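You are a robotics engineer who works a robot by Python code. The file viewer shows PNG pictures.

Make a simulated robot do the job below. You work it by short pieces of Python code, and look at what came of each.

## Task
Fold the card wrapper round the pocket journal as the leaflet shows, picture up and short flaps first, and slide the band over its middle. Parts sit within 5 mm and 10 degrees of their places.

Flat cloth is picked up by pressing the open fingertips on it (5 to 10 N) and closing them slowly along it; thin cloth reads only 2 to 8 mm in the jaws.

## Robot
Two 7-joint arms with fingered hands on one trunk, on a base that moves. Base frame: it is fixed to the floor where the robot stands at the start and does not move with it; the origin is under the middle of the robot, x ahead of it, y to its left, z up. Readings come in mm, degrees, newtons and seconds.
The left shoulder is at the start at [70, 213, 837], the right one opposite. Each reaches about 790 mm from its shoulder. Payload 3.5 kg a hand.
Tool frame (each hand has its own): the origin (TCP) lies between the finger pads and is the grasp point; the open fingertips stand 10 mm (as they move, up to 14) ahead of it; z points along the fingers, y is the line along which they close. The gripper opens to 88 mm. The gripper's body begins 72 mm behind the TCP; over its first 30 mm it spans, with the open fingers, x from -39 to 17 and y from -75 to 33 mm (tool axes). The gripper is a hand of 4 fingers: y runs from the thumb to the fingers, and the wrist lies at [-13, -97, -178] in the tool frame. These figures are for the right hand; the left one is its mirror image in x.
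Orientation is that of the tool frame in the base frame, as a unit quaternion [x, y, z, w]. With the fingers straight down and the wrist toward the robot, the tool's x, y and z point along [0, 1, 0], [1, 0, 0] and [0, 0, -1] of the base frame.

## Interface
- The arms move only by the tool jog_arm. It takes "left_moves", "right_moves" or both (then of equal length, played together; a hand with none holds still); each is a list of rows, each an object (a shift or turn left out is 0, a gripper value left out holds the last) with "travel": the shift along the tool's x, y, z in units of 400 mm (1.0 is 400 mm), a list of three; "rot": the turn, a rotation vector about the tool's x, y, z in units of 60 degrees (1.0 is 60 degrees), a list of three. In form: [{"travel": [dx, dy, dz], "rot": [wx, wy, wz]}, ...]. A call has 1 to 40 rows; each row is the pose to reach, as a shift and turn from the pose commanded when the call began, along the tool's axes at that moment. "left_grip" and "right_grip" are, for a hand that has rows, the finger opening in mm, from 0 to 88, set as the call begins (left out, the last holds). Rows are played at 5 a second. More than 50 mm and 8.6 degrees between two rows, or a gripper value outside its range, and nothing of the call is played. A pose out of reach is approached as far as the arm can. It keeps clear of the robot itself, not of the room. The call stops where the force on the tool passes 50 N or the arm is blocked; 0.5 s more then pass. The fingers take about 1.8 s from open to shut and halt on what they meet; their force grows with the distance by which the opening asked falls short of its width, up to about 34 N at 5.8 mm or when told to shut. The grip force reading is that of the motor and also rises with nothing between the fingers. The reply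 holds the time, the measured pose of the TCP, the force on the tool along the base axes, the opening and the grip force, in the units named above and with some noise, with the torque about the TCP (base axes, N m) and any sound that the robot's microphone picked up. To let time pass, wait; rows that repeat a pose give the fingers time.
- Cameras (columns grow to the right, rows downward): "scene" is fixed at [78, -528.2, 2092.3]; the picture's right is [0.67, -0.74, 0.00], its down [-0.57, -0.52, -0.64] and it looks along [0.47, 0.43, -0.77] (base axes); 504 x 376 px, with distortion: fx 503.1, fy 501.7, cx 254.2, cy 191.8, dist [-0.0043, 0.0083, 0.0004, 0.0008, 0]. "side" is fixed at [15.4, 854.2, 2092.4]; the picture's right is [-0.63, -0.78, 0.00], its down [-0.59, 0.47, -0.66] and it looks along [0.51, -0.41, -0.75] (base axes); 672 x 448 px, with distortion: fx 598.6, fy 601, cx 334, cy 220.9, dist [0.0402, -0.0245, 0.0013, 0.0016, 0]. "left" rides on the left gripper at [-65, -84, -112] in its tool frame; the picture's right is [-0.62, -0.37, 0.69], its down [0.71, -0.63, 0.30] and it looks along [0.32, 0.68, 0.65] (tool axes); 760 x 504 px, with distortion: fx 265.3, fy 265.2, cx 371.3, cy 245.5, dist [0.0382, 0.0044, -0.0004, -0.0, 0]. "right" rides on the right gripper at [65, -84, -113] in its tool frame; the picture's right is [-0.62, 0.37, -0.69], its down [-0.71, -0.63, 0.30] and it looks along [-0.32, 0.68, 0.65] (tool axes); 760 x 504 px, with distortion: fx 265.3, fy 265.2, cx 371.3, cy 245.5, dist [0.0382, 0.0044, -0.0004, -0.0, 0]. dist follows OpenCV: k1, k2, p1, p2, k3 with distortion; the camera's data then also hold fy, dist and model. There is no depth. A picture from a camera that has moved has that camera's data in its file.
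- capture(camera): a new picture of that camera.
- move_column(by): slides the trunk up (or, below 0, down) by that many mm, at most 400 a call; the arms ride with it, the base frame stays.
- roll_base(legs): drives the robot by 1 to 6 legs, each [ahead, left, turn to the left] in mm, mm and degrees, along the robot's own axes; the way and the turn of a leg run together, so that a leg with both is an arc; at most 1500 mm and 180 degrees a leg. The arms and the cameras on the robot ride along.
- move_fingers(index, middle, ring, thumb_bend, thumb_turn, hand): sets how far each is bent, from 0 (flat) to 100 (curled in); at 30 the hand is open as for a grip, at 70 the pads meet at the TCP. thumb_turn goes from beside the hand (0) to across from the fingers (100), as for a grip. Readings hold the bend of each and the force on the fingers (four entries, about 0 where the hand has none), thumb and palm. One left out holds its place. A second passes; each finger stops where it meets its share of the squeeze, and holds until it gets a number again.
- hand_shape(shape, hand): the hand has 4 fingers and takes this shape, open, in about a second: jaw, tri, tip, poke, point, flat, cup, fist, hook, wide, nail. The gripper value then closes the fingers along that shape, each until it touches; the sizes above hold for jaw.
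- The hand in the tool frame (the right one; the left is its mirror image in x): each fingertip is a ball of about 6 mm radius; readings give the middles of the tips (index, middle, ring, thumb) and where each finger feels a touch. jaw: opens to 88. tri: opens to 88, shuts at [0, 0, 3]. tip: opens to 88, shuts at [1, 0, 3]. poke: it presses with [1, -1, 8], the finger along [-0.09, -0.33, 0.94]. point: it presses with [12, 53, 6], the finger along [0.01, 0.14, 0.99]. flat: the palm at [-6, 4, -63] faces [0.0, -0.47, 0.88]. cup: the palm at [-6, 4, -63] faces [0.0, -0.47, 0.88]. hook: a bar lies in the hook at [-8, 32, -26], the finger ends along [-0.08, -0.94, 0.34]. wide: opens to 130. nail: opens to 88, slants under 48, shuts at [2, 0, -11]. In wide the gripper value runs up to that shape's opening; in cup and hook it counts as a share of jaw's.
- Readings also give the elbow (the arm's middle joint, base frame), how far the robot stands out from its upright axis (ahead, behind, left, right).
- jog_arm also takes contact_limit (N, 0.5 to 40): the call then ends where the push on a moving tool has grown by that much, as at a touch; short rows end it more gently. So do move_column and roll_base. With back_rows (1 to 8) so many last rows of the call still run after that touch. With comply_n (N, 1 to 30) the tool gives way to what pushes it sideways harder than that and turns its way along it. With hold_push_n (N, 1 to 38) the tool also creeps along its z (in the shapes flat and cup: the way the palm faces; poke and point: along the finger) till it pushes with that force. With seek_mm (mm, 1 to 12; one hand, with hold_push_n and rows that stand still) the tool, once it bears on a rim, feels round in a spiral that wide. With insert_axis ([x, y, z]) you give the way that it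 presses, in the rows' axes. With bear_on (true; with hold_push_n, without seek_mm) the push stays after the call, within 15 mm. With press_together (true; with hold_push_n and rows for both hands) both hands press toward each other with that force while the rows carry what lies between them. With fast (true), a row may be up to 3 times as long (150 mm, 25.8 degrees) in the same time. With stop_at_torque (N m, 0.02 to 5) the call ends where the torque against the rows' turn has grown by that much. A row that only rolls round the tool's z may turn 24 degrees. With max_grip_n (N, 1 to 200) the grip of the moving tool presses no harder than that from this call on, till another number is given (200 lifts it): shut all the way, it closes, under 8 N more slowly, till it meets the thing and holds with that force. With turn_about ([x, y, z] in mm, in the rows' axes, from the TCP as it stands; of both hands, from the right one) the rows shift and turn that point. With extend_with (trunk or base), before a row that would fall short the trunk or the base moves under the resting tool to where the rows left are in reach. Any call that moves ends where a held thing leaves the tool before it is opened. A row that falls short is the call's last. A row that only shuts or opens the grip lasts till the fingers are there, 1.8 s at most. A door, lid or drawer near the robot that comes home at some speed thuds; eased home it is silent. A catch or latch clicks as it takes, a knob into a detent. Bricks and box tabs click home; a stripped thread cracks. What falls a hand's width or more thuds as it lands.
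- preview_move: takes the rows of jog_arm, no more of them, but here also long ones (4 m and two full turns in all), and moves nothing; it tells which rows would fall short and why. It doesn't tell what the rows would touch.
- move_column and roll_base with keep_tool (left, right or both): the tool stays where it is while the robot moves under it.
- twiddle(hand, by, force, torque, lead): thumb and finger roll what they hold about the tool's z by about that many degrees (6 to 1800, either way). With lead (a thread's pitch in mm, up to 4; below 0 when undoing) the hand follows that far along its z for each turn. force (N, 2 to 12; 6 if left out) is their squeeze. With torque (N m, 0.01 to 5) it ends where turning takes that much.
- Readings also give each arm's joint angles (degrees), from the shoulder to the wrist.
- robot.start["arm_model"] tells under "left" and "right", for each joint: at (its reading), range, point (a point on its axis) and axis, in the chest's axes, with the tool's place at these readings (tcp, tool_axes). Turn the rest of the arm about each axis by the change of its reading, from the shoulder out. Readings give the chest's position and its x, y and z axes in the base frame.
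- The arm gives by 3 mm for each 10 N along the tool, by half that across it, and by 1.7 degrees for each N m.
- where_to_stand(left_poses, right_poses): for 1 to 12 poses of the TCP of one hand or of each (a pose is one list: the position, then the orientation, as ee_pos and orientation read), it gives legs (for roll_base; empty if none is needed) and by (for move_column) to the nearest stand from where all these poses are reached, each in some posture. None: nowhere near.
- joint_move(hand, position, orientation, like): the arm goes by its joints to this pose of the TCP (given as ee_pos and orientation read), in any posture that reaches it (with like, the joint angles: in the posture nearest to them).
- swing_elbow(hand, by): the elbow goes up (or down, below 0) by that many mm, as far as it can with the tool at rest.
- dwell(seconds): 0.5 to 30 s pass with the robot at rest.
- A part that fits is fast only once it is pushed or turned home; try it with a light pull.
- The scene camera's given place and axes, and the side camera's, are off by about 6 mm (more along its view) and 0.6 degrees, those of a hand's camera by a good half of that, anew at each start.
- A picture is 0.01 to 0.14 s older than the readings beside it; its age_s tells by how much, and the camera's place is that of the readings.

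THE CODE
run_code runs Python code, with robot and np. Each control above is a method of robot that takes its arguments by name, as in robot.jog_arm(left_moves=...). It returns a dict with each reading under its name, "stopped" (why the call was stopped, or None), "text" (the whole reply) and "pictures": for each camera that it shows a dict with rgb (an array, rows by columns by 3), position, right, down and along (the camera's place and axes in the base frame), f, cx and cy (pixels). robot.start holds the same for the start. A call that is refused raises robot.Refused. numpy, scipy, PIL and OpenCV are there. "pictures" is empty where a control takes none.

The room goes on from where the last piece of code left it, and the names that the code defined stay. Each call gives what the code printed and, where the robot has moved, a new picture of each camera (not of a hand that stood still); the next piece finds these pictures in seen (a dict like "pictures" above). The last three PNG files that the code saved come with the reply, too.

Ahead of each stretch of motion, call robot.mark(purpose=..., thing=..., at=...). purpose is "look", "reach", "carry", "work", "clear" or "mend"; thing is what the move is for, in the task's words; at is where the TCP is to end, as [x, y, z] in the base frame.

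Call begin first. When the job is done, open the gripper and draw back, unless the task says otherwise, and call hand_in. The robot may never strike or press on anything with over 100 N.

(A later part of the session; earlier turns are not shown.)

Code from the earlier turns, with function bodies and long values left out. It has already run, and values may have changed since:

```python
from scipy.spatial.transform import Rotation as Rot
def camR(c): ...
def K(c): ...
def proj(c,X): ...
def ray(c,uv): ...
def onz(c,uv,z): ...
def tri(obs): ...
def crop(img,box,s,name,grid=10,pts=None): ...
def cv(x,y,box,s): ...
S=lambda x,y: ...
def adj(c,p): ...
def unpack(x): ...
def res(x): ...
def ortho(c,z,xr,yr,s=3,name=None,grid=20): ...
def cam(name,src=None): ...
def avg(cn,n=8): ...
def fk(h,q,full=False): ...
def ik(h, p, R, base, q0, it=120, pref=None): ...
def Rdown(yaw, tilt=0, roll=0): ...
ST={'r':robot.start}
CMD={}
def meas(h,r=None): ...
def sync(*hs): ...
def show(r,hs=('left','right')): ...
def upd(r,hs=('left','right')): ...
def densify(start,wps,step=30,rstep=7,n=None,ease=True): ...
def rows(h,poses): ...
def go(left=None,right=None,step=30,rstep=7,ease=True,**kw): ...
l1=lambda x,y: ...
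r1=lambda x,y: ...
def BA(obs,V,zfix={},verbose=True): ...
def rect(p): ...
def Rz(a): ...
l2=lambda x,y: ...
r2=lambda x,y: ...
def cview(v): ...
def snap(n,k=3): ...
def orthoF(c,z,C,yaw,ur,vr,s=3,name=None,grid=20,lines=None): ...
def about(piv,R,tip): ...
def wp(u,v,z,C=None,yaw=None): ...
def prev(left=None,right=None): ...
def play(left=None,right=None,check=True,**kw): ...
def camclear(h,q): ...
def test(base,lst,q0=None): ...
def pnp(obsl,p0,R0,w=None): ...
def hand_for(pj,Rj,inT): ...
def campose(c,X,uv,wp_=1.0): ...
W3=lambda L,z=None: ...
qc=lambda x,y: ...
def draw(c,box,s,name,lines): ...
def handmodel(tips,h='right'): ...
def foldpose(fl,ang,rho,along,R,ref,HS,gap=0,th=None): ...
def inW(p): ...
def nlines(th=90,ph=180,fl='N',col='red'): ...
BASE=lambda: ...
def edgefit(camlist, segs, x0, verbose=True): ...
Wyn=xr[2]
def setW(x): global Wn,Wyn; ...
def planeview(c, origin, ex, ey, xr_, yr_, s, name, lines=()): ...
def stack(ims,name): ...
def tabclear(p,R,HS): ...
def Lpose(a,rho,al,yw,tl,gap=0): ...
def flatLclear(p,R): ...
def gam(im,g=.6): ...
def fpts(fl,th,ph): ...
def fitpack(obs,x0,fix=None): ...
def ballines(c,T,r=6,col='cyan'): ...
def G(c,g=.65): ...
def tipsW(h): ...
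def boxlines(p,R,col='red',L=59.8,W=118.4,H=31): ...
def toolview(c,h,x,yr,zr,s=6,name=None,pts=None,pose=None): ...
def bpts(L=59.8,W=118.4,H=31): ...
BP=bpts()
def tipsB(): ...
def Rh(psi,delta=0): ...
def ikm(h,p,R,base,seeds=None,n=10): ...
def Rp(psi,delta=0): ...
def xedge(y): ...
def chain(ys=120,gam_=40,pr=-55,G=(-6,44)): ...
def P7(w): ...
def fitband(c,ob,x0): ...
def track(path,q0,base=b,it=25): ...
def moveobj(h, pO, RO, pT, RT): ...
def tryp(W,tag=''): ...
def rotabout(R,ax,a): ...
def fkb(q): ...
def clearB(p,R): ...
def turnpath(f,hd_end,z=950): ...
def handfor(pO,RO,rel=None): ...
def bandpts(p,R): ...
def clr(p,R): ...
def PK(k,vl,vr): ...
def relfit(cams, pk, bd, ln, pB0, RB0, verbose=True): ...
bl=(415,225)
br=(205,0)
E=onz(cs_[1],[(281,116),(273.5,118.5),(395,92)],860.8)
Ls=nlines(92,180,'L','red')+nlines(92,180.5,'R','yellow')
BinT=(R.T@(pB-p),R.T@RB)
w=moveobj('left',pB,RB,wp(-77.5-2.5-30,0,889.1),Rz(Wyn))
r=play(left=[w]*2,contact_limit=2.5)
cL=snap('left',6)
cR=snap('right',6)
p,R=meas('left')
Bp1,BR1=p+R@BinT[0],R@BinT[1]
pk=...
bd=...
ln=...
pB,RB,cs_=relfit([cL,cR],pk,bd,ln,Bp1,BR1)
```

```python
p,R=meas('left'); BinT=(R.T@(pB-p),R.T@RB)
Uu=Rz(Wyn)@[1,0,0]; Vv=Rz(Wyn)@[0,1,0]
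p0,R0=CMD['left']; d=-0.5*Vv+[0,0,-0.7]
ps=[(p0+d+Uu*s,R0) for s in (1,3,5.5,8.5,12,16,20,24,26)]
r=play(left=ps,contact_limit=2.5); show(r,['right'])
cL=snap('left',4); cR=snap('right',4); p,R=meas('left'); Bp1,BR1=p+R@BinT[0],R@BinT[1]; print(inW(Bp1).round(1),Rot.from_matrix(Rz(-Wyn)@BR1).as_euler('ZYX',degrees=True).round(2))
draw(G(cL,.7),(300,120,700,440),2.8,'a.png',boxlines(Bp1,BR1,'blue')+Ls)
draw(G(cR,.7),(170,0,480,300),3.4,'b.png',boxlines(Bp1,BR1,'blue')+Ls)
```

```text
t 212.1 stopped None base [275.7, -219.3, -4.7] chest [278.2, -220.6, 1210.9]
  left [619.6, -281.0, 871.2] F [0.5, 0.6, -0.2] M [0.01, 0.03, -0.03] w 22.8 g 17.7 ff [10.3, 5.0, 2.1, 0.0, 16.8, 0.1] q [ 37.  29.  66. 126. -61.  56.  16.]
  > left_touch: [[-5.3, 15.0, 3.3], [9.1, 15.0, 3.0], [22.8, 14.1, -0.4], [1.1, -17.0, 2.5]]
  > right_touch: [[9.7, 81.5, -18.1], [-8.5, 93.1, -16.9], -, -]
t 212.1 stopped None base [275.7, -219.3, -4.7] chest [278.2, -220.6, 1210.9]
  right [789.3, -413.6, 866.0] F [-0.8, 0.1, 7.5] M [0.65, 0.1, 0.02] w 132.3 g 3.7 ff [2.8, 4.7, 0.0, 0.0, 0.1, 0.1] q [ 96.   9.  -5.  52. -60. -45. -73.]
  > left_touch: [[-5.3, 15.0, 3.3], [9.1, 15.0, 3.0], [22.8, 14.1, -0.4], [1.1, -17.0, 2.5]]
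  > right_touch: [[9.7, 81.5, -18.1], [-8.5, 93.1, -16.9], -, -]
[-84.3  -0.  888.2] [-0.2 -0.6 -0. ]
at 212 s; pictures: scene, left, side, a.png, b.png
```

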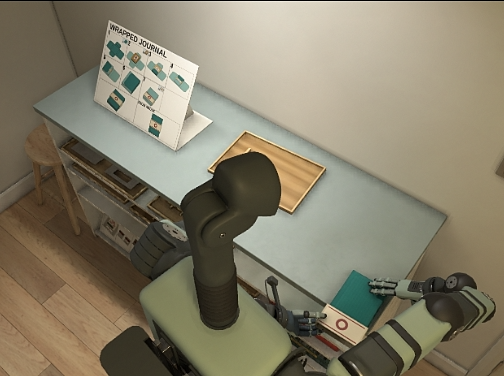

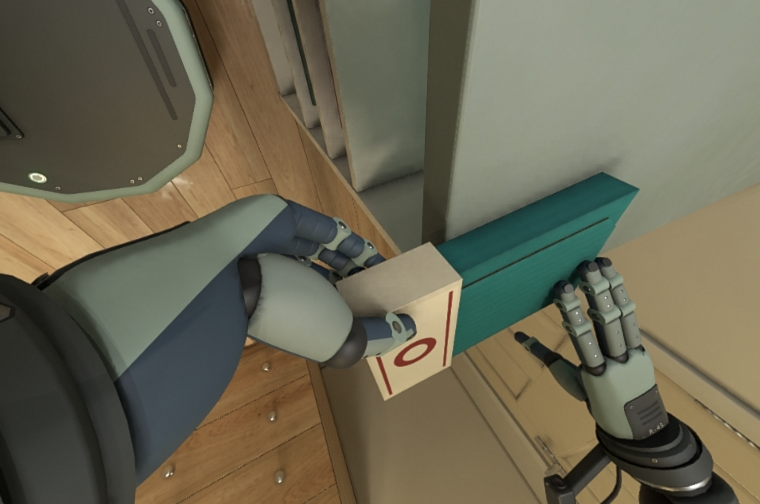

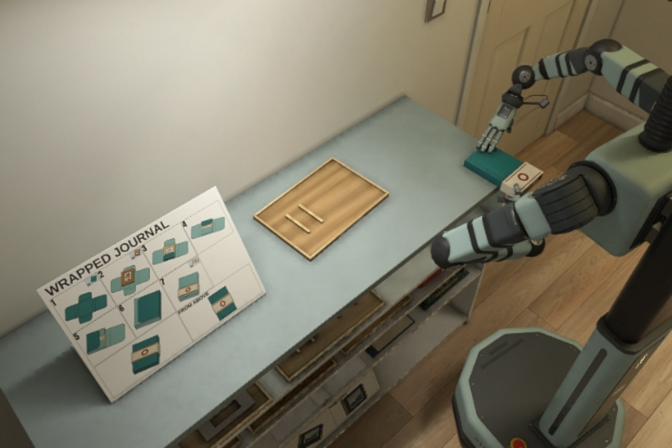

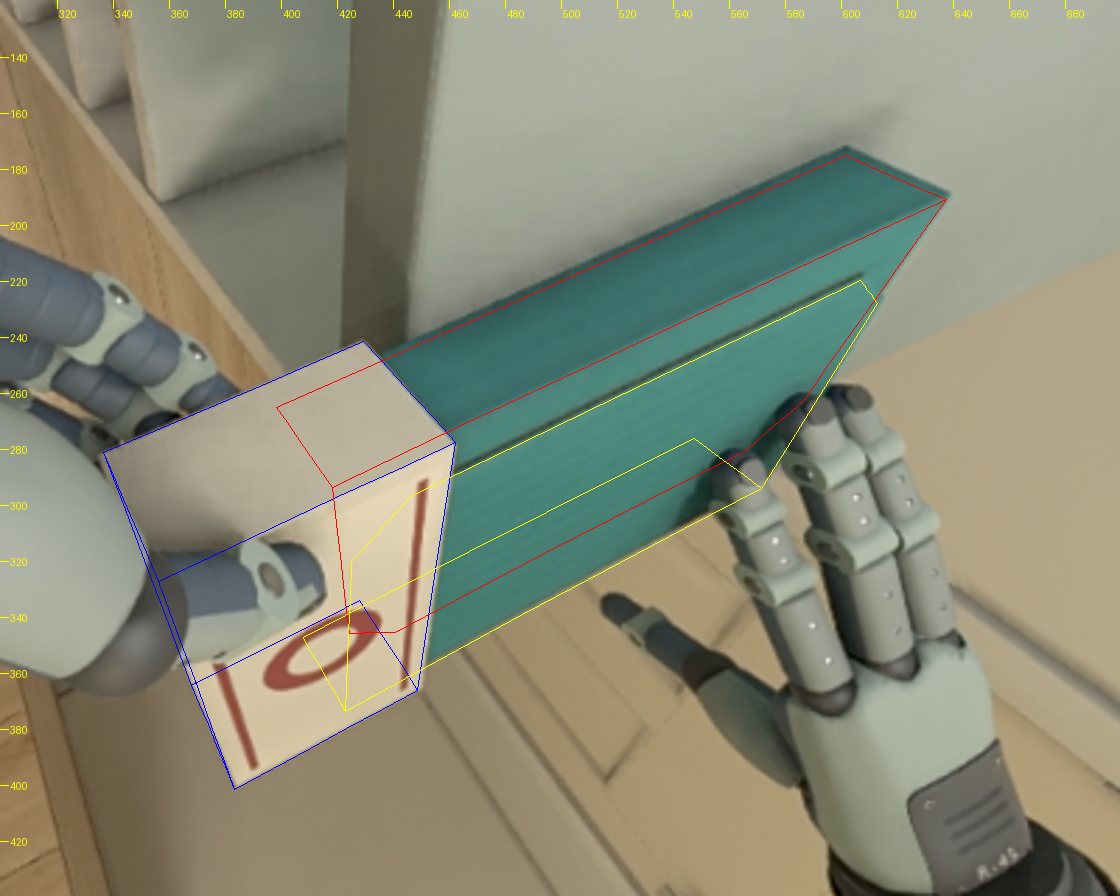

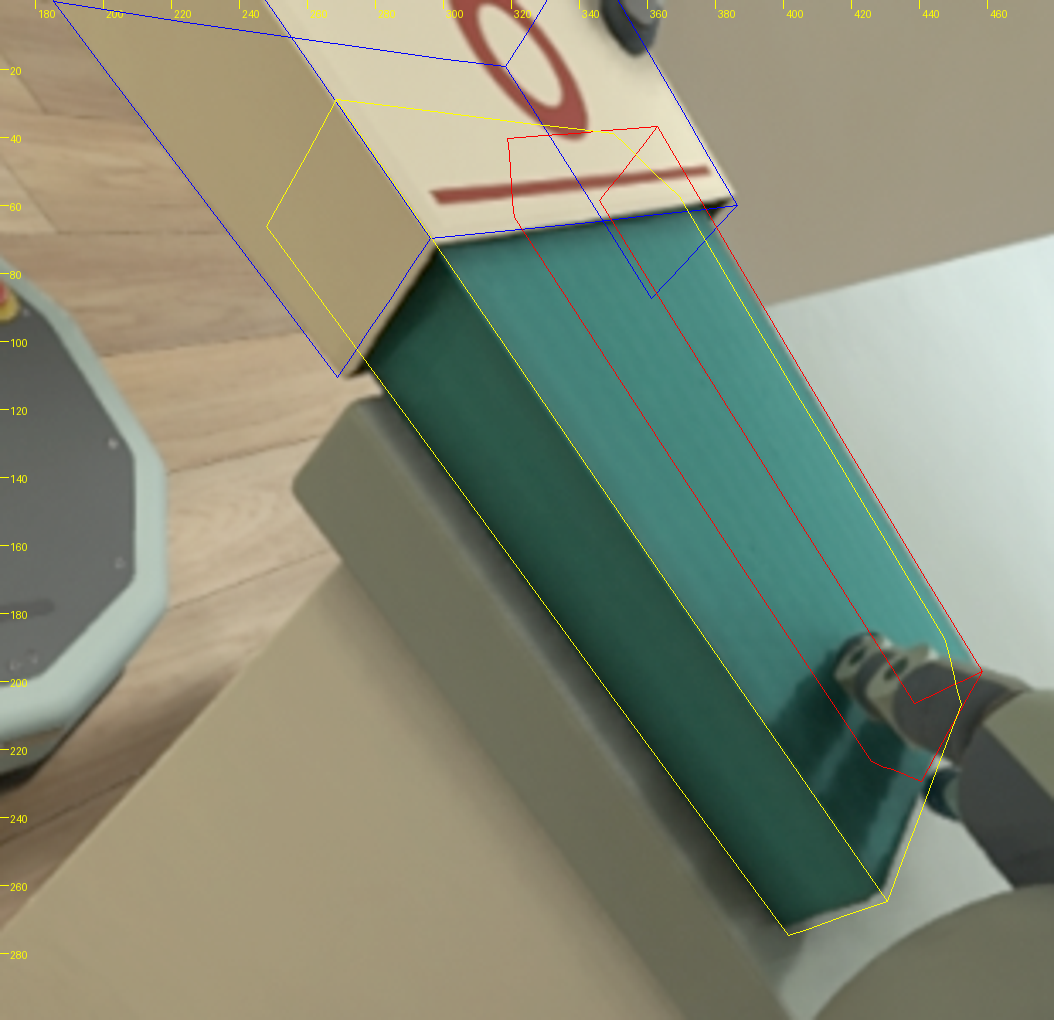

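```python
p0,R0=CMD['left']
Rr_=Rot.from_rotvec(np.radians(-1.2)*Uu).as_matrix()@R0
ps=densify((p0,R0),[(p0+[0,0,8.0],Rr_)],n=4)+[(p0+[0,0,8.0],Rr_)]
r=play(left=ps); show(r,['right'])
cL=snap('left',4); cR=snap('right',4); p,R=meas('left'); Bp1,BR1=p+R@BinT[0],R@BinT[1]; print(inW(Bp1).round(1),Rot.from_matrix(Rz(-Wyn)@BR1).as_euler('ZYX',degrees=True).round(2))
draw(G(cL,.7),(300,120,700,440),2.8,'a.png',boxlines(Bp1,BR1,'blue')+Ls)
crop(gam(cR['rgb'],.6),(230,20,410,150),6,'b.png',10)
crop(gam(cL['rgb'],.5),(370,225,490,410),5.5,'c.png',10)
```

```text
t 213.3 stopped None base [275.7, -219.3, -4.7] chest [278.6, -220.6, 1210.9]
  left [621.1, -281.3, 879.7] F [1.2, 0.8, -2.4] M [0.06, 0.06, 0.02] w 22.8 g 17.9 ff [11.2, 5.8, 2.2, 0.0, 16.3, 0.0] q [ 38.  29.  66. 127. -61.  56.  15.]
  > left_touch: [[-4.9, 14.6, 4.5], [9.1, 15.0, 3.5], [23.5, 13.8, -0.5], [0.3, -16.0, 1.4]]
  > right_touch: [[8.8, 82.4, -17.6], [-10.0, 92.9, -17.2], -, -]
t 213.3 stopped None base [275.7, -219.3, -4.7] chest [278.6, -220.6, 1210.9]
  right [788.9, -412.0, 866.3] F [1.2, 0.2, 9.2] M [0.72, 0.16, -0.07] w 133.2 g 4.1 ff [3.9, 4.5, 0.0, 0.1, 0.0, 0.1] q [ 96.   9.  -5.  52. -60. -45. -72.]
  > left_touch: [[-4.9, 14.6, 4.5], [9.1, 15.0, 3.5], [23.5, 13.8, -0.5], [0.3, -16.0, 1.4]]
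  > right_touch: [[8.8, 82.4, -17.6], [-10.0, 92.9, -17.2], -, -]
[-82.6  -0.1 897.7] [-0.1 -0.4 -1.1]
at 213 s; pictures: scene, left, side, a.png, b.png, c.png
```

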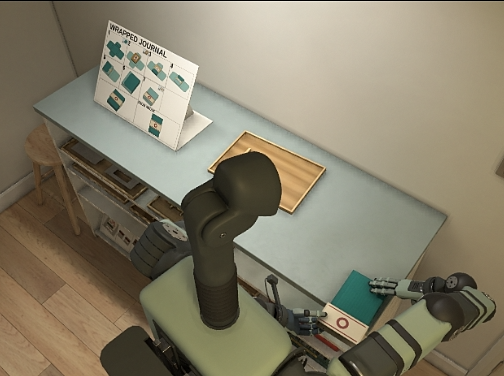

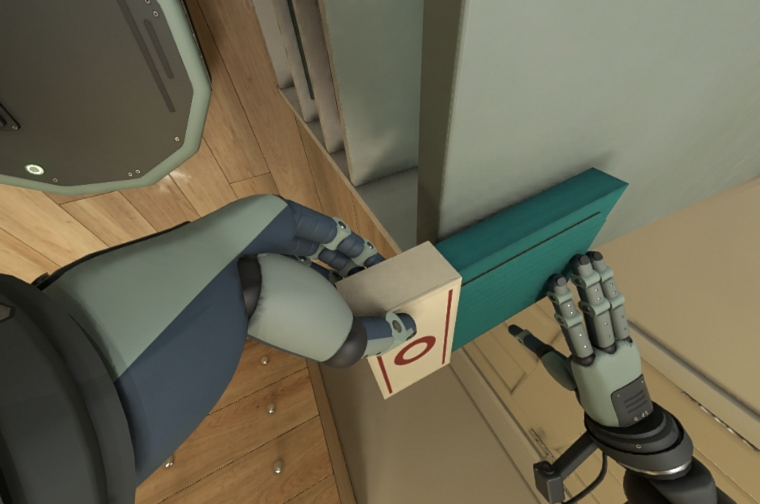

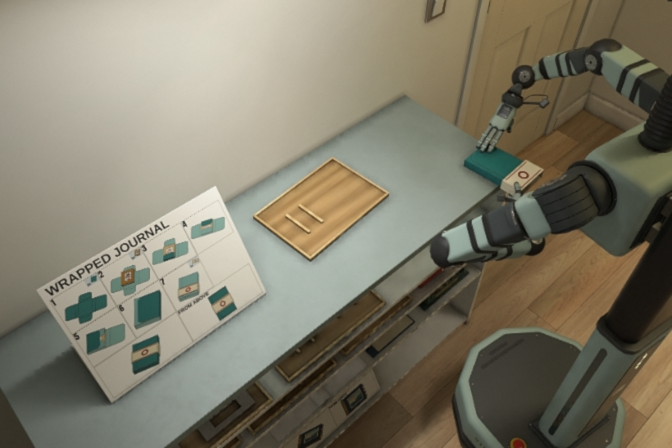

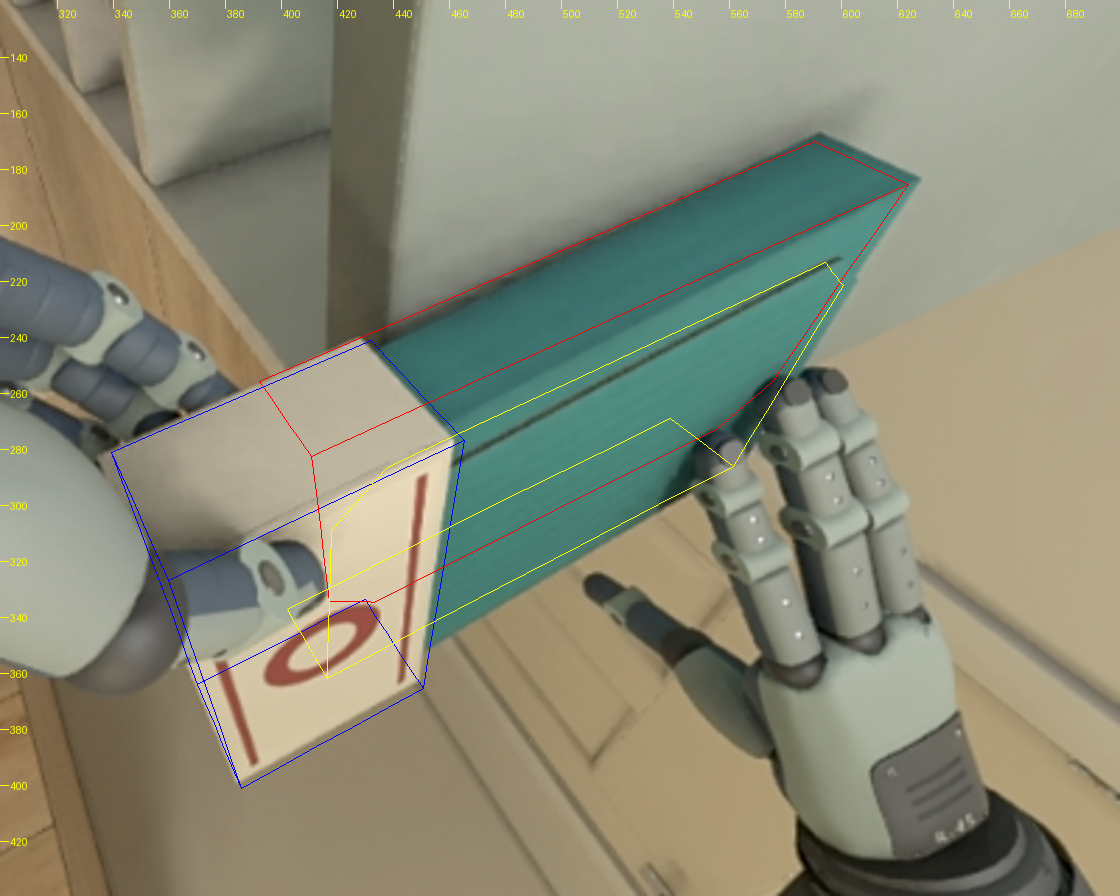

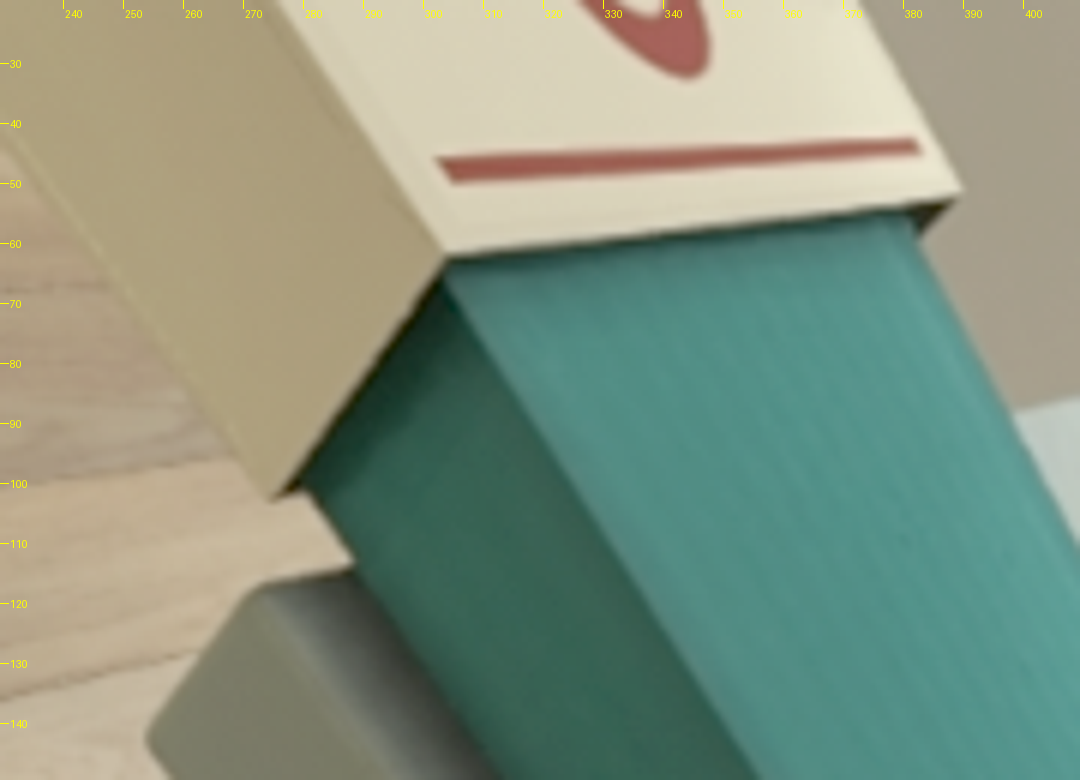

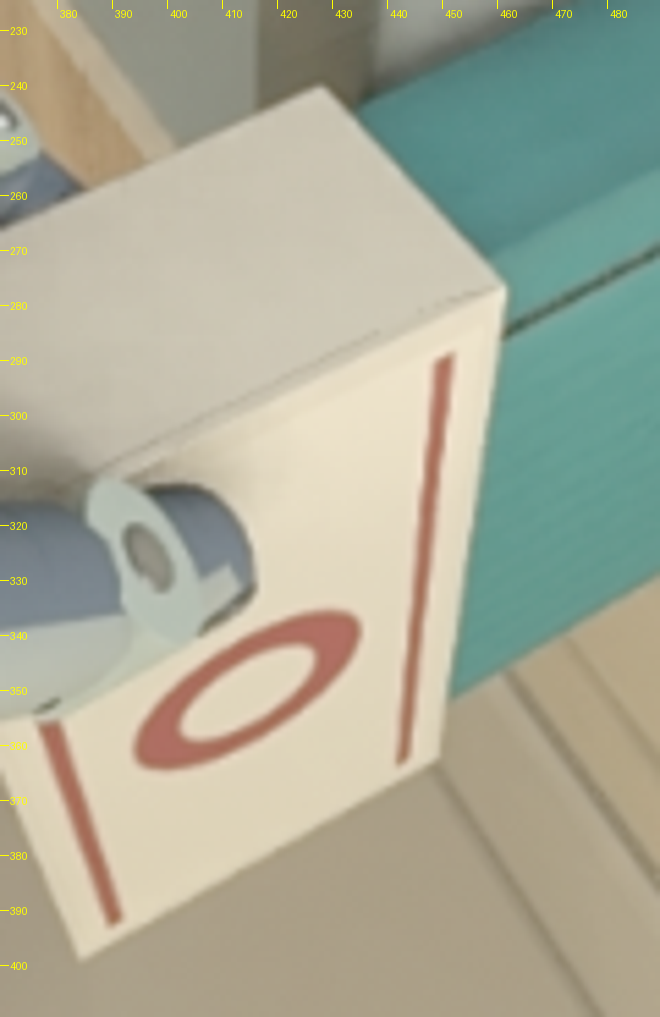

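```python
def onv(c,uv,v):
    d=ray(c,uv)[0]; o=inW(c['position']); dw=Rz(-Wyn)@d; return o+dw*(v-o[1])/dw[1]
cRf=cs_[1]
print('frb',onv(cRf,cv(272,503,(230,20),6),-59.2).round(1),'frt',onv(cRf,cv(447,256,(230,20),6),-59.2).round(1),'flt',onv(cRf,cv(965,190,(230,20),6),59.2).round(1))
print('table corner',inW(onz(cRf,[cv(262,584,(230,20),6),cv(352,567,(230,20),6)],860.8)[0]).round(1),inW(onz(cRf,[cv(352,567,(230,20),6)],860.8)[0]).round(1))
print('hand-based',[inW(Bp1+BR1@BP[k]).round(1).tolist() for k in('flb','frb')], tipsW('left'))
```

```text
frb [-54.  -59.2 864.4] frt [-53.7 -59.2 895.4] flt [-55.1  59.2 895.6]
table corner [-49.  -63.2 860.8] [-48.1 -50.7 860.8]
hand-based [[-52.4, 58.4, 865.8], [-52.6, -59.9, 868.1]] [[-85.8, 55.5, 861.2], [-96.0, 45.6, 862.1], [-108.5, 39.3, 861.6], [-90.8, 52.0, 899.5]]
at 213 s; pictures: none, as the robot has not moved
```

```python
p0,R0=CMD['left']
ps=[(p0+Uu*s+[0,0,z],R0) for s,z in ((2,0),(6,0),(10,0),(14,0),(18,-.3),(22,-.8),(26,-1.4),(29,-2),(30,-2.4))]
r=play(left=ps,contact_limit=4.5); show(r,['right'])
cL=snap('left',4); cR=snap('right',4); p,R=meas('left'); Bp1,BR1=p+R@BinT[0],R@BinT[1]; print(inW(Bp1).round(1),Rot.from_matrix(Rz(-Wyn)@BR1).as_euler('ZYX',degrees=True).round(2),tipsW('left'))
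draw(G(cL,.7),(300,120,700,440),2.8,'a.png',boxlines(Bp1,BR1,'blue')+Ls)
draw(G(cR,.7),(170,0,480,300),3.4,'b.png',boxlines(Bp1,BR1,'blue')+Ls)
```

```text
t 215.4 stopped None base [275.7, -219.3, -4.7] chest [278.6, -220.5, 1210.9]
  left [648.8, -279.1, 876.3] F [-2.4, 0.1, -4.1] M [0.04, 0.15, -0.01] w 22.8 g 18.3 ff [11.7, 6.0, 2.2, 0.0, 16.3, 0.0] q [ 44.  33.  68. 125. -45.  56.  32.]
  > left_touch: [[-4.9, 14.5, 3.8], [8.8, 15.5, 2.9], [23.1, 13.9, -1.1], [-0.2, -15.5, 1.3]]
  > right_touch: [[8.7, 82.1, -17.9], [-9.2, 92.9, -16.9], -, -]
t 215.4 stopped None base [275.7, -219.3, -4.7] chest [278.6, -220.5, 1210.9]
  right [789.0, -411.9, 866.3] F [0.5, 0.2, 8.1] M [0.72, 0.19, -0.11] w 132.8 g 4.6 ff [3.4, 5.4, 0.0, 0.1, 0.0, 0.1] q [ 96.   9.  -5.  52. -60. -45. -72.]
  > left_touch: [[-4.9, 14.5, 3.8], [8.8, 15.5, 2.9], [23.1, 13.9, -1.1], [-0.2, -15.5, 1.3]]
  > right_touch: [[8.7, 82.1, -17.9], [-9.2, 92.9, -16.9], -, -]
[-54.8  -0.7 894.3] [-0.  -0.5 -1.1] [[-58.0, 54.9, 857.8], [-68.2, 45.0, 858.7], [-80.7, 38.6, 858.2], [-63.0, 51.3, 896.1]]
at 215 s; pictures: scene, left, side, a.png, b.png
```

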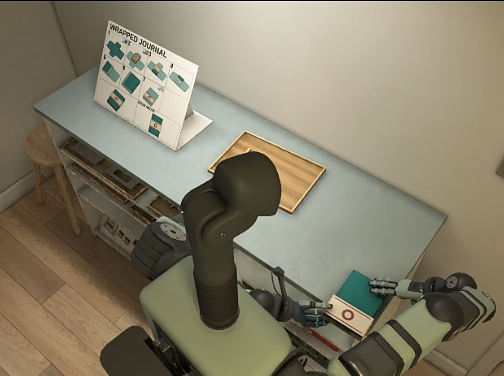

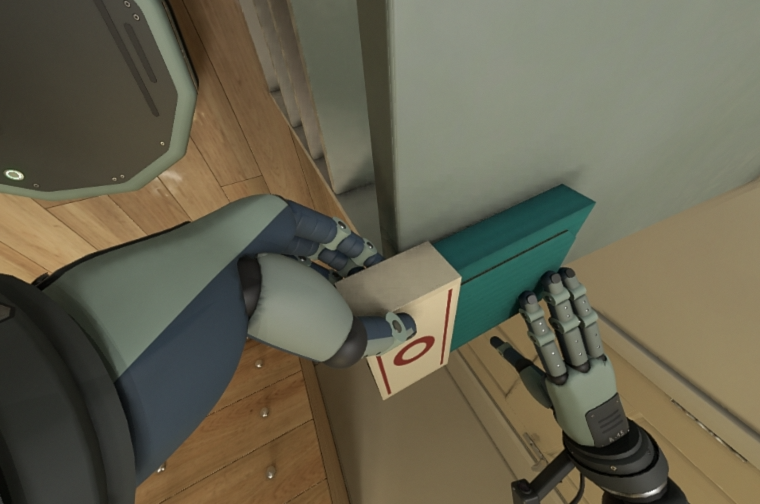

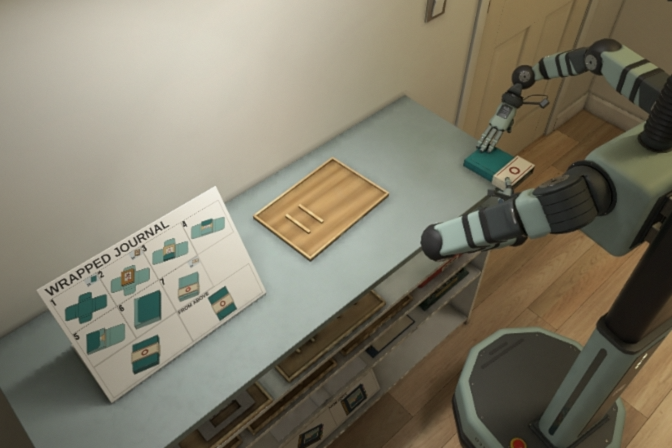

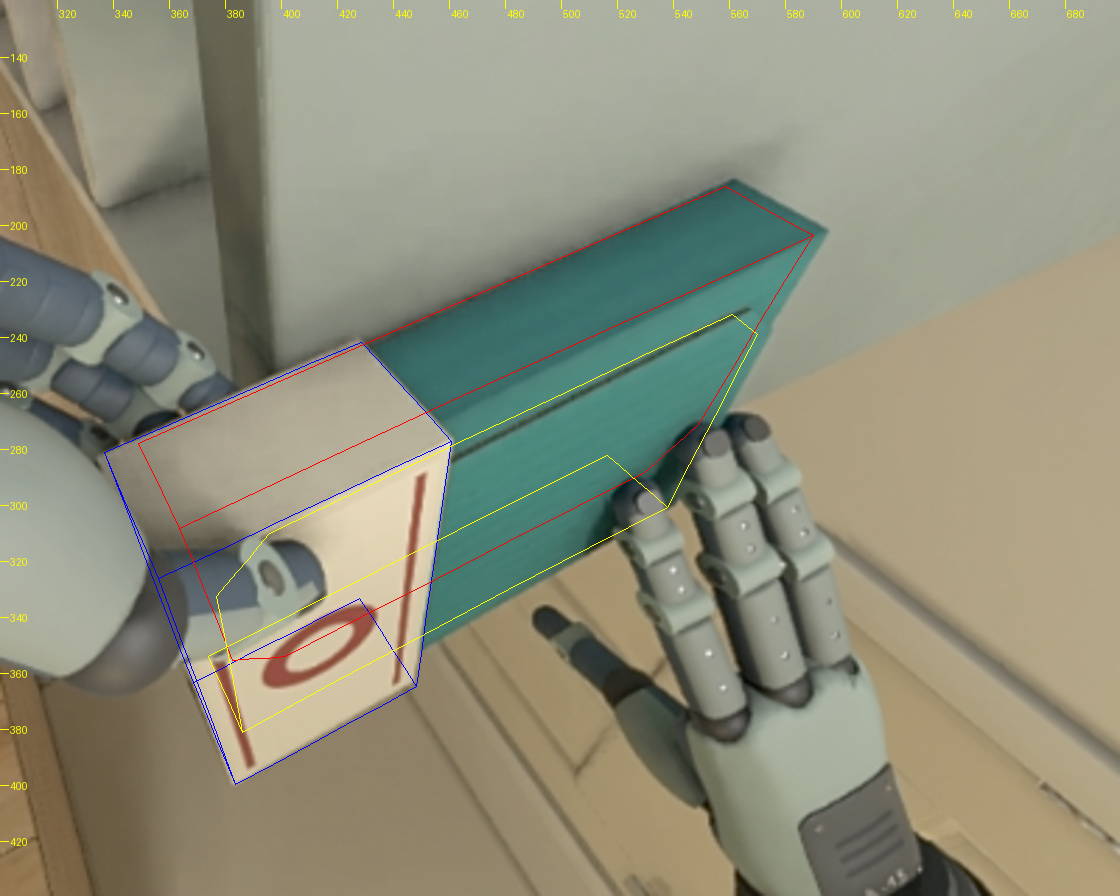

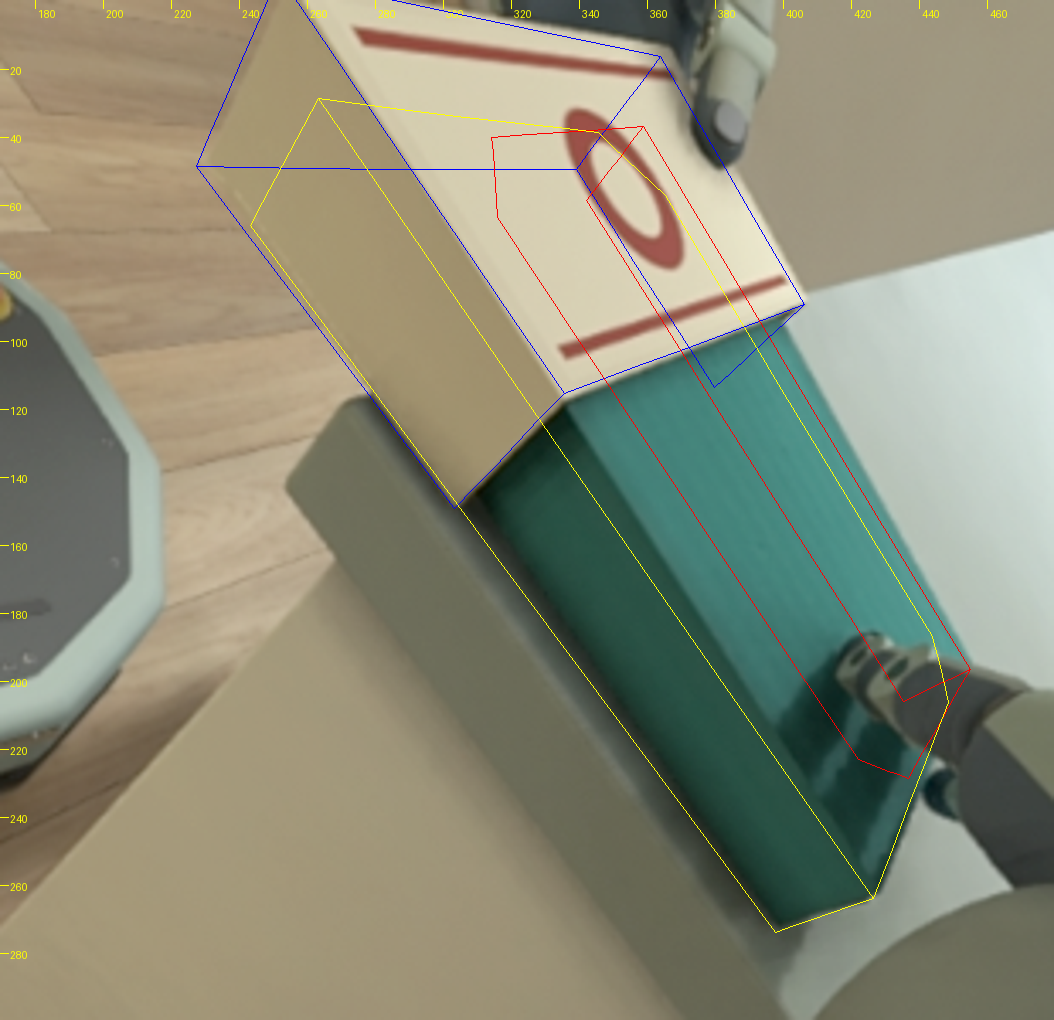

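```python
p0,R0=CMD['left']
R1=Rot.from_rotvec(np.radians(1.0)*Uu).as_matrix()@R0; p1=p0+[0,0,-3.3]-0.5*Uu
r=play(left=densify((p0,R0),[(p1,R1)],n=2)+[(p1,R1)])
print(r['left_contact_force'])
if abs(r['left_contact_force'][2])<2.6:
    robot.mark(purpose='clear',thing='band',at=(p1-42*Uu).round().tolist())
    r=play(left=[(p1,R1)]*3+densify((p1,R1),[(p1-42*Uu,R1)],step=15),left_grip=48); show(r,['right']); print(tipsW('left'))
cL=snap('left',4); cR=snap('right',4)
Bn=wp(-55,0,891.8)
draw(G(cL,.7),(300,120,700,440),2.8,'a.png',boxlines(Bn,Rz(Wyn),'blue')+Ls)
draw(G(cR,.7),(170,0,480,300),3.4,'b.png',boxlines(Bn,Rz(Wyn),'blue')+Ls)
```

```text
t 216.1 stopped None base [275.7, -219.3, -4.7] chest [278.7, -221.2, 1213.2]
  left [648.4, -279.5, 875.4] F [-0.5, 1.2, -1.9] M [0.03, 0.11, -0.03] w 22.8 g 18.0 ff [11.1, 5.7, 2.2, 0.0, 16.7, 0.0] q [ 42.  33.  69. 124. -44.  56.  32.]
  > left_touch: [[-5.0, 15.6, 4.7], [9.1, 15.3, 2.9], [23.6, 14.1, 0.4], [0.6, -16.3, 2.6]]
  > right_touch: [[9.5, 81.0, -17.8], [-9.3, 91.8, -15.6], -, -]
[-0.5, 1.2, -1.9]
t 219.1 stopped None base [275.7, -219.3, -4.7] chest [278.4, -221.5, 1213.2]
  left [607.3, -283.1, 875.1] F [1.2, -0.9, 0.4] M [-0.03, 0.01, -0.04] w 49.1 g 0.1 ff [0.1, 0.0, 0.1, 0.0, 0.0, 0.1] q [ 35.  27.  65. 126. -67.  55.   9.]
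  > right_touch: [[9.3, 81.4, -17.6], [-9.8, 93.2, -16.0], -, -]
t 219.1 stopped None base [275.7, -219.3, -4.7] chest [278.4, -221.5, 1213.2]
  right [788.6, -412.5, 866.1] F [0.5, 0.8, 8.9] M [0.76, 0.12, -0.06] w 131.9 g 4.4 ff [2.5, 6.6, 0.0, 0.0, 0.0, 0.0] q [ 96.   9.  -5.  52. -60. -45. -72.]
  > right_touch: [[9.3, 81.4, -17.6], [-9.8, 93.2, -16.0], -, -]
[[-97.6, 54.5, 845.6], [-109.4, 46.1, 844.5], [-122.7, 38.6, 844.6], [-105.4, 50.3, 905.5]]
at 219 s; pictures: scene, left, side, a.png, b.png
```

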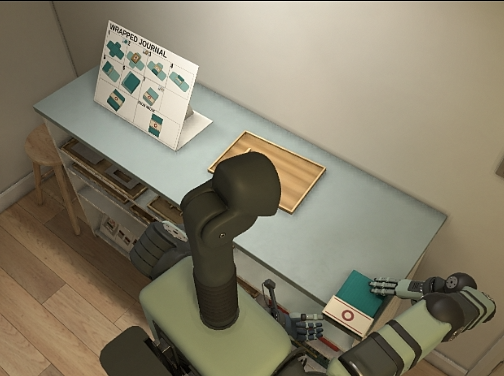

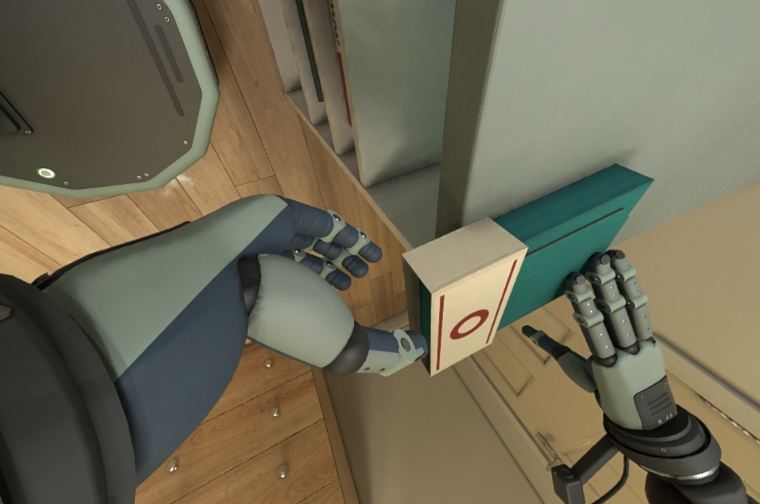

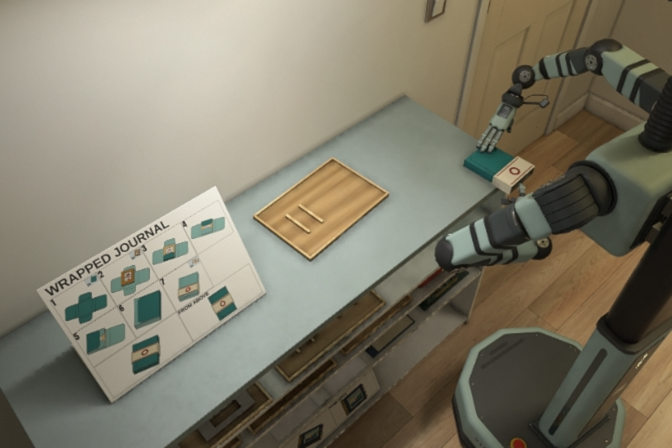

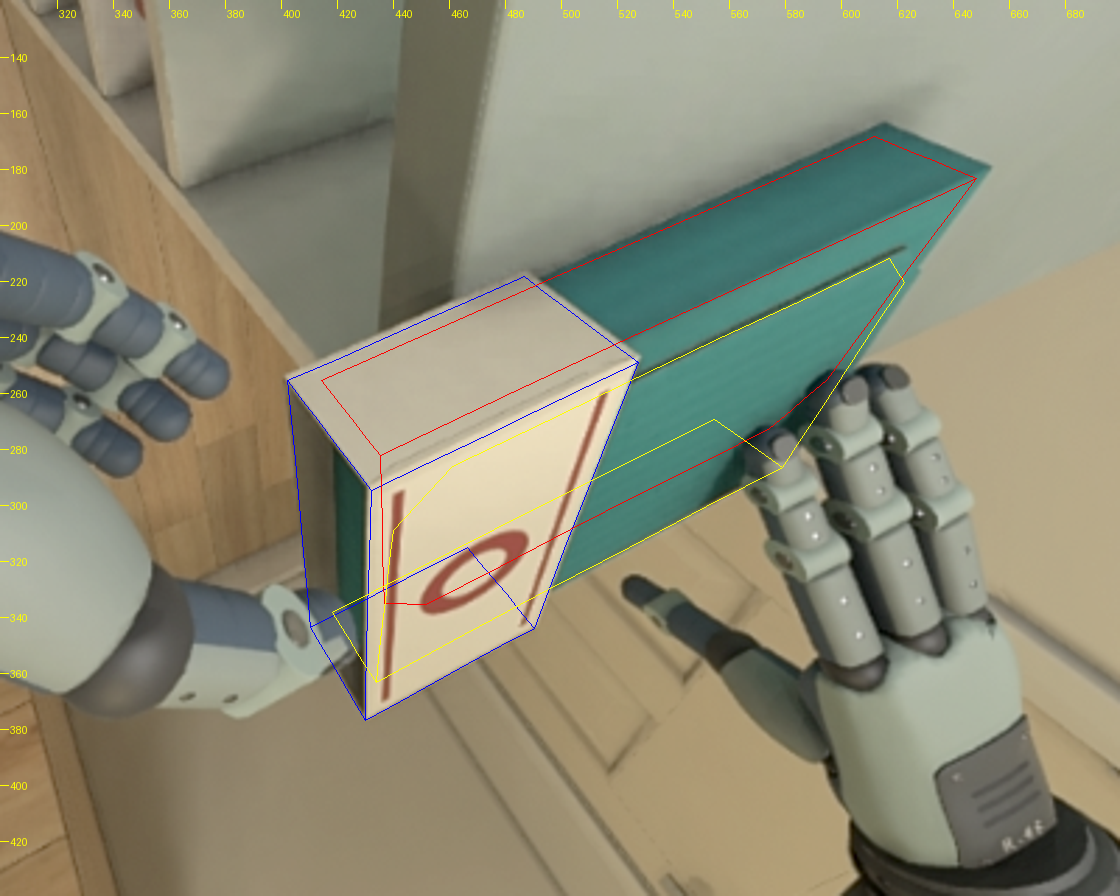

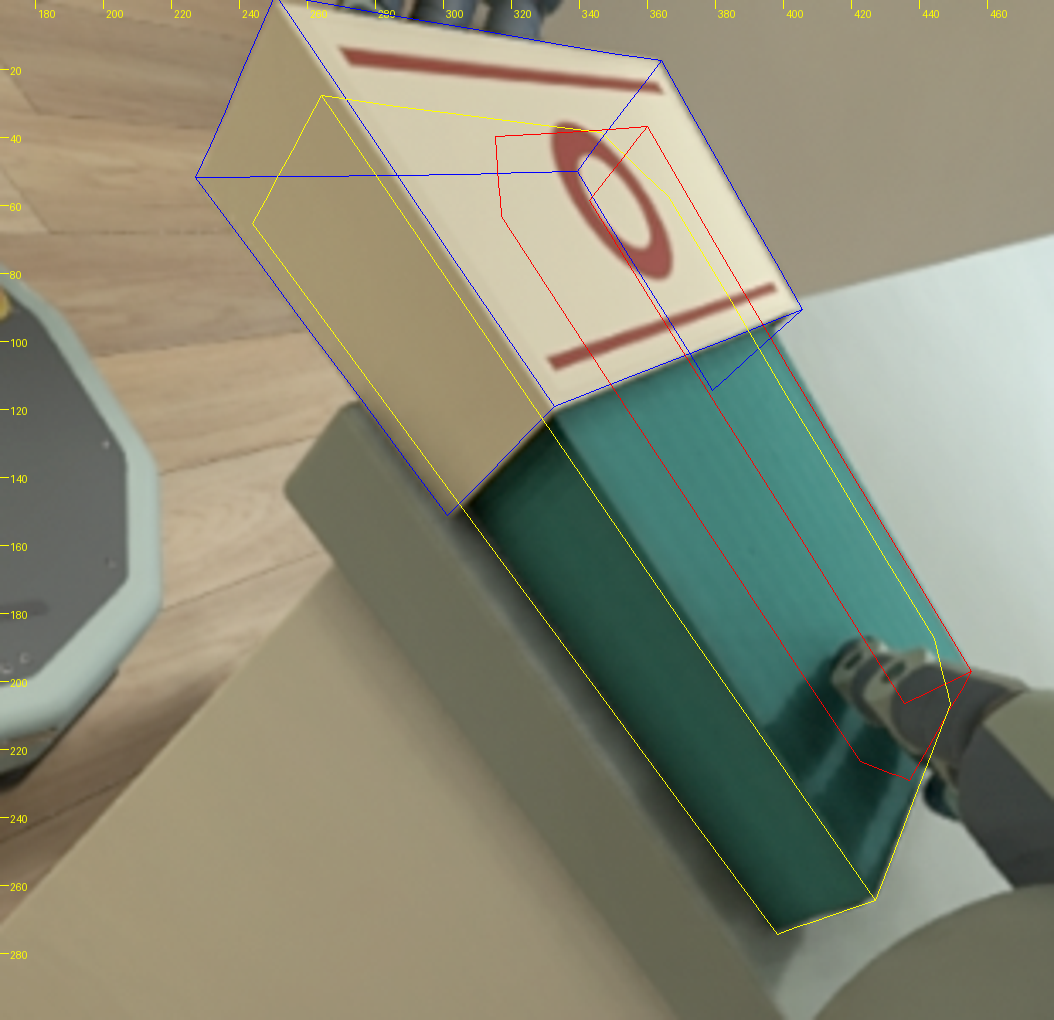

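```python
IX=np.array([-5,6,3.])
def Rpush(psi,dl,rl):
    R=Rh(psi,dl); hd=np.array([np.cos(np.radians(psi)),np.sin(np.radians(psi)),0]); return Rot.from_rotvec(np.radians(-rl)*hd).as_matrix()@R
HS0=np.array([[-5,6,3,6],[9,6,3,6],[23,6,0,6],[0,-7,3,6],[-6,8,-16,7.5],[9,8,-16,7.5],[24,8,-18,7.5],[-8,24,-28,9],[9,24,-28,9],[25,24,-30,9],[-10,26,-68,11],[28,26,-68,11],[0,-16,-15,10],[-65,-84,-112,28]],float)
for psi,dl in((-46,45),(-46,55),(-60,45),(-60,55),(-72,50)):
    R=Rpush(psi,dl,8); a=about(wp(-98,0,893),R,IX); e=about(wp(-35,0,893),R,IX)
    ok=tryp([a,e,(e[0]+[-20,0,60],R)],str((psi,dl)))
    X=np.array([inW(x) for x in HS0[:,:3]@R.T+e[0]]); print('   bottoms',(X[:,2]-HS0[:,3]).round(1).tolist(),'\n   fronts',(X[:,0]+HS0[:,3]).round().tolist())
    o=track([a,e],ST['r']['left_joint angles'],it=50); print('  ',[(x[0].round().tolist(),round(x[2]),round(x[4])) for x in o])
```

```text
(-46, 45) left hand would fall short: row 1, 2, 3 (row 1: the arm would meet the robot's body; short by 12.0 mm and 9.0 degrees; another posture of the arm reaches the last pose; with extend_with the robot looks for a place from which the r
   bottoms [887.0, 888.9, 893.0, 896.8, 897.3, 899.4, 902.8, 892.7, 895.1, 898.7, 917.0, 922.3, 911.7, 1000.2] 
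   fronts [-29.0, -40.0, -52.0, -26.0, -35.0, -46.0, -59.0, -44.0, -57.0, -70.0, -56.0, -86.0, -24.0, 45.0]
   [([18.0, -7.0, 124.0, 111.0, -32.0, 114.0, -11.0], 1, 134), ([23.0, -10.0, 132.0, 100.0, -38.0, 114.0, -24.0], 1, 141)]
(-46, 55) left hand would fall short: row 1, 2, 3 (row 1: joint 6 at its end (1 is at the shoulder); short by 16.0 mm and 14.0 degrees; another posture of the arm reaches the last pose; with extend_with the robot looks for a place from whic
   bottoms [887.0, 888.9, 893.3, 895.1, 899.6, 901.7, 905.4, 898.5, 900.9, 904.7, 927.5, 932.8, 910.8, 1001.1] 
   fronts [-29.0, -40.0, -52.0, -25.0, -33.0, -45.0, -57.0, -42.0, -55.0, -68.0, -50.0, -80.0, -21.0, 60.0]
   [([19.0, -14.0, 130.0, 104.0, -23.0, 114.0, -8.0], 1, 132), ([27.0, -15.0, 137.0, 93.0, -26.0, 114.0, -19.0], 1, 138)]
(-60, 45) left hand would fall short: row 1, 2, 3 (row 1: joint 6 at its end (1 is at the shoulder); short by 9.0 mm and 7.0 degrees; another posture of the arm reaches the last pose; with extend_with the robot looks for a place from which 
   bottoms [887.0, 888.9, 893.0, 896.8, 897.3, 899.4, 902.8, 892.7, 895.1, 898.7, 917.0, 922.3, 911.7, 1000.2] 
   fronts [-29.0, -42.0, -55.0, -29.0, -31.0, -45.0, -59.0, -36.0, -52.0, -67.0, -41.0, -76.0, -25.0, 58.0]
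   [([17.0, -9.0, 128.0, 110.0, -30.0, 114.0, -27.0], 1, 142), ([23.0, -11.0, 136.0, 99.0, -35.0, 114.0, -39.0], 1, 147)]
(-60, 55) left hand would fall short: row 1, 2, 3 (row 1: joint 6 at its end (1 is at the shoulder); short by 18.0 mm and 16.0 degrees; another posture of the arm reaches the last pose; with extend_with the robot looks for a place from whic
   bottoms [887.0, 888.9, 893.3, 895.1, 899.6, 901.7, 905.4, 898.5, 900.9, 904.7, 927.5, 932.8, 910.8, 1001.1] 
   fronts [-29.0, -42.0, -55.0, -28.0, -30.0, -43.0, -57.0, -35.0, -50.0, -65.0, -37.0, -71.0, -23.0, 69.0]
   [([20.0, -14.0, 131.0, 104.0, -22.0, 114.0, -22.0], 1, 140), ([28.0, -15.0, 138.0, 92.0, -25.0, 114.0, -33.0], 1, 144)]
(-72, 50) left hand would fall short: row 1, 2, 3 (row 1: joint 6 at its end (1 is at the shoulder); short by 15.0 mm and 14.0 degrees; another posture of the arm reaches the last pose; with extend_with the robot looks for a place from whic
   bottoms [887.0, 888.9, 893.2, 896.0, 898.5, 900.6, 904.2, 895.6, 898.0, 901.8, 922.4, 927.7, 911.4, 1001.2] 
   fronts [-29.0, -43.0, -56.0, -31.0, -28.0, -42.0, -57.0, -29.0, -45.0, -61.0, -26.0, -63.0, -25.0, 70.0]
   [([18.0, -12.0, 132.0, 106.0, -23.0, 114.0, -36.0], 1, 146), ([26.0, -14.0, 139.0, 95.0, -27.0, 114.0, -47.0], 1, 149)]
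at 219 s; pictures: scene, side
```

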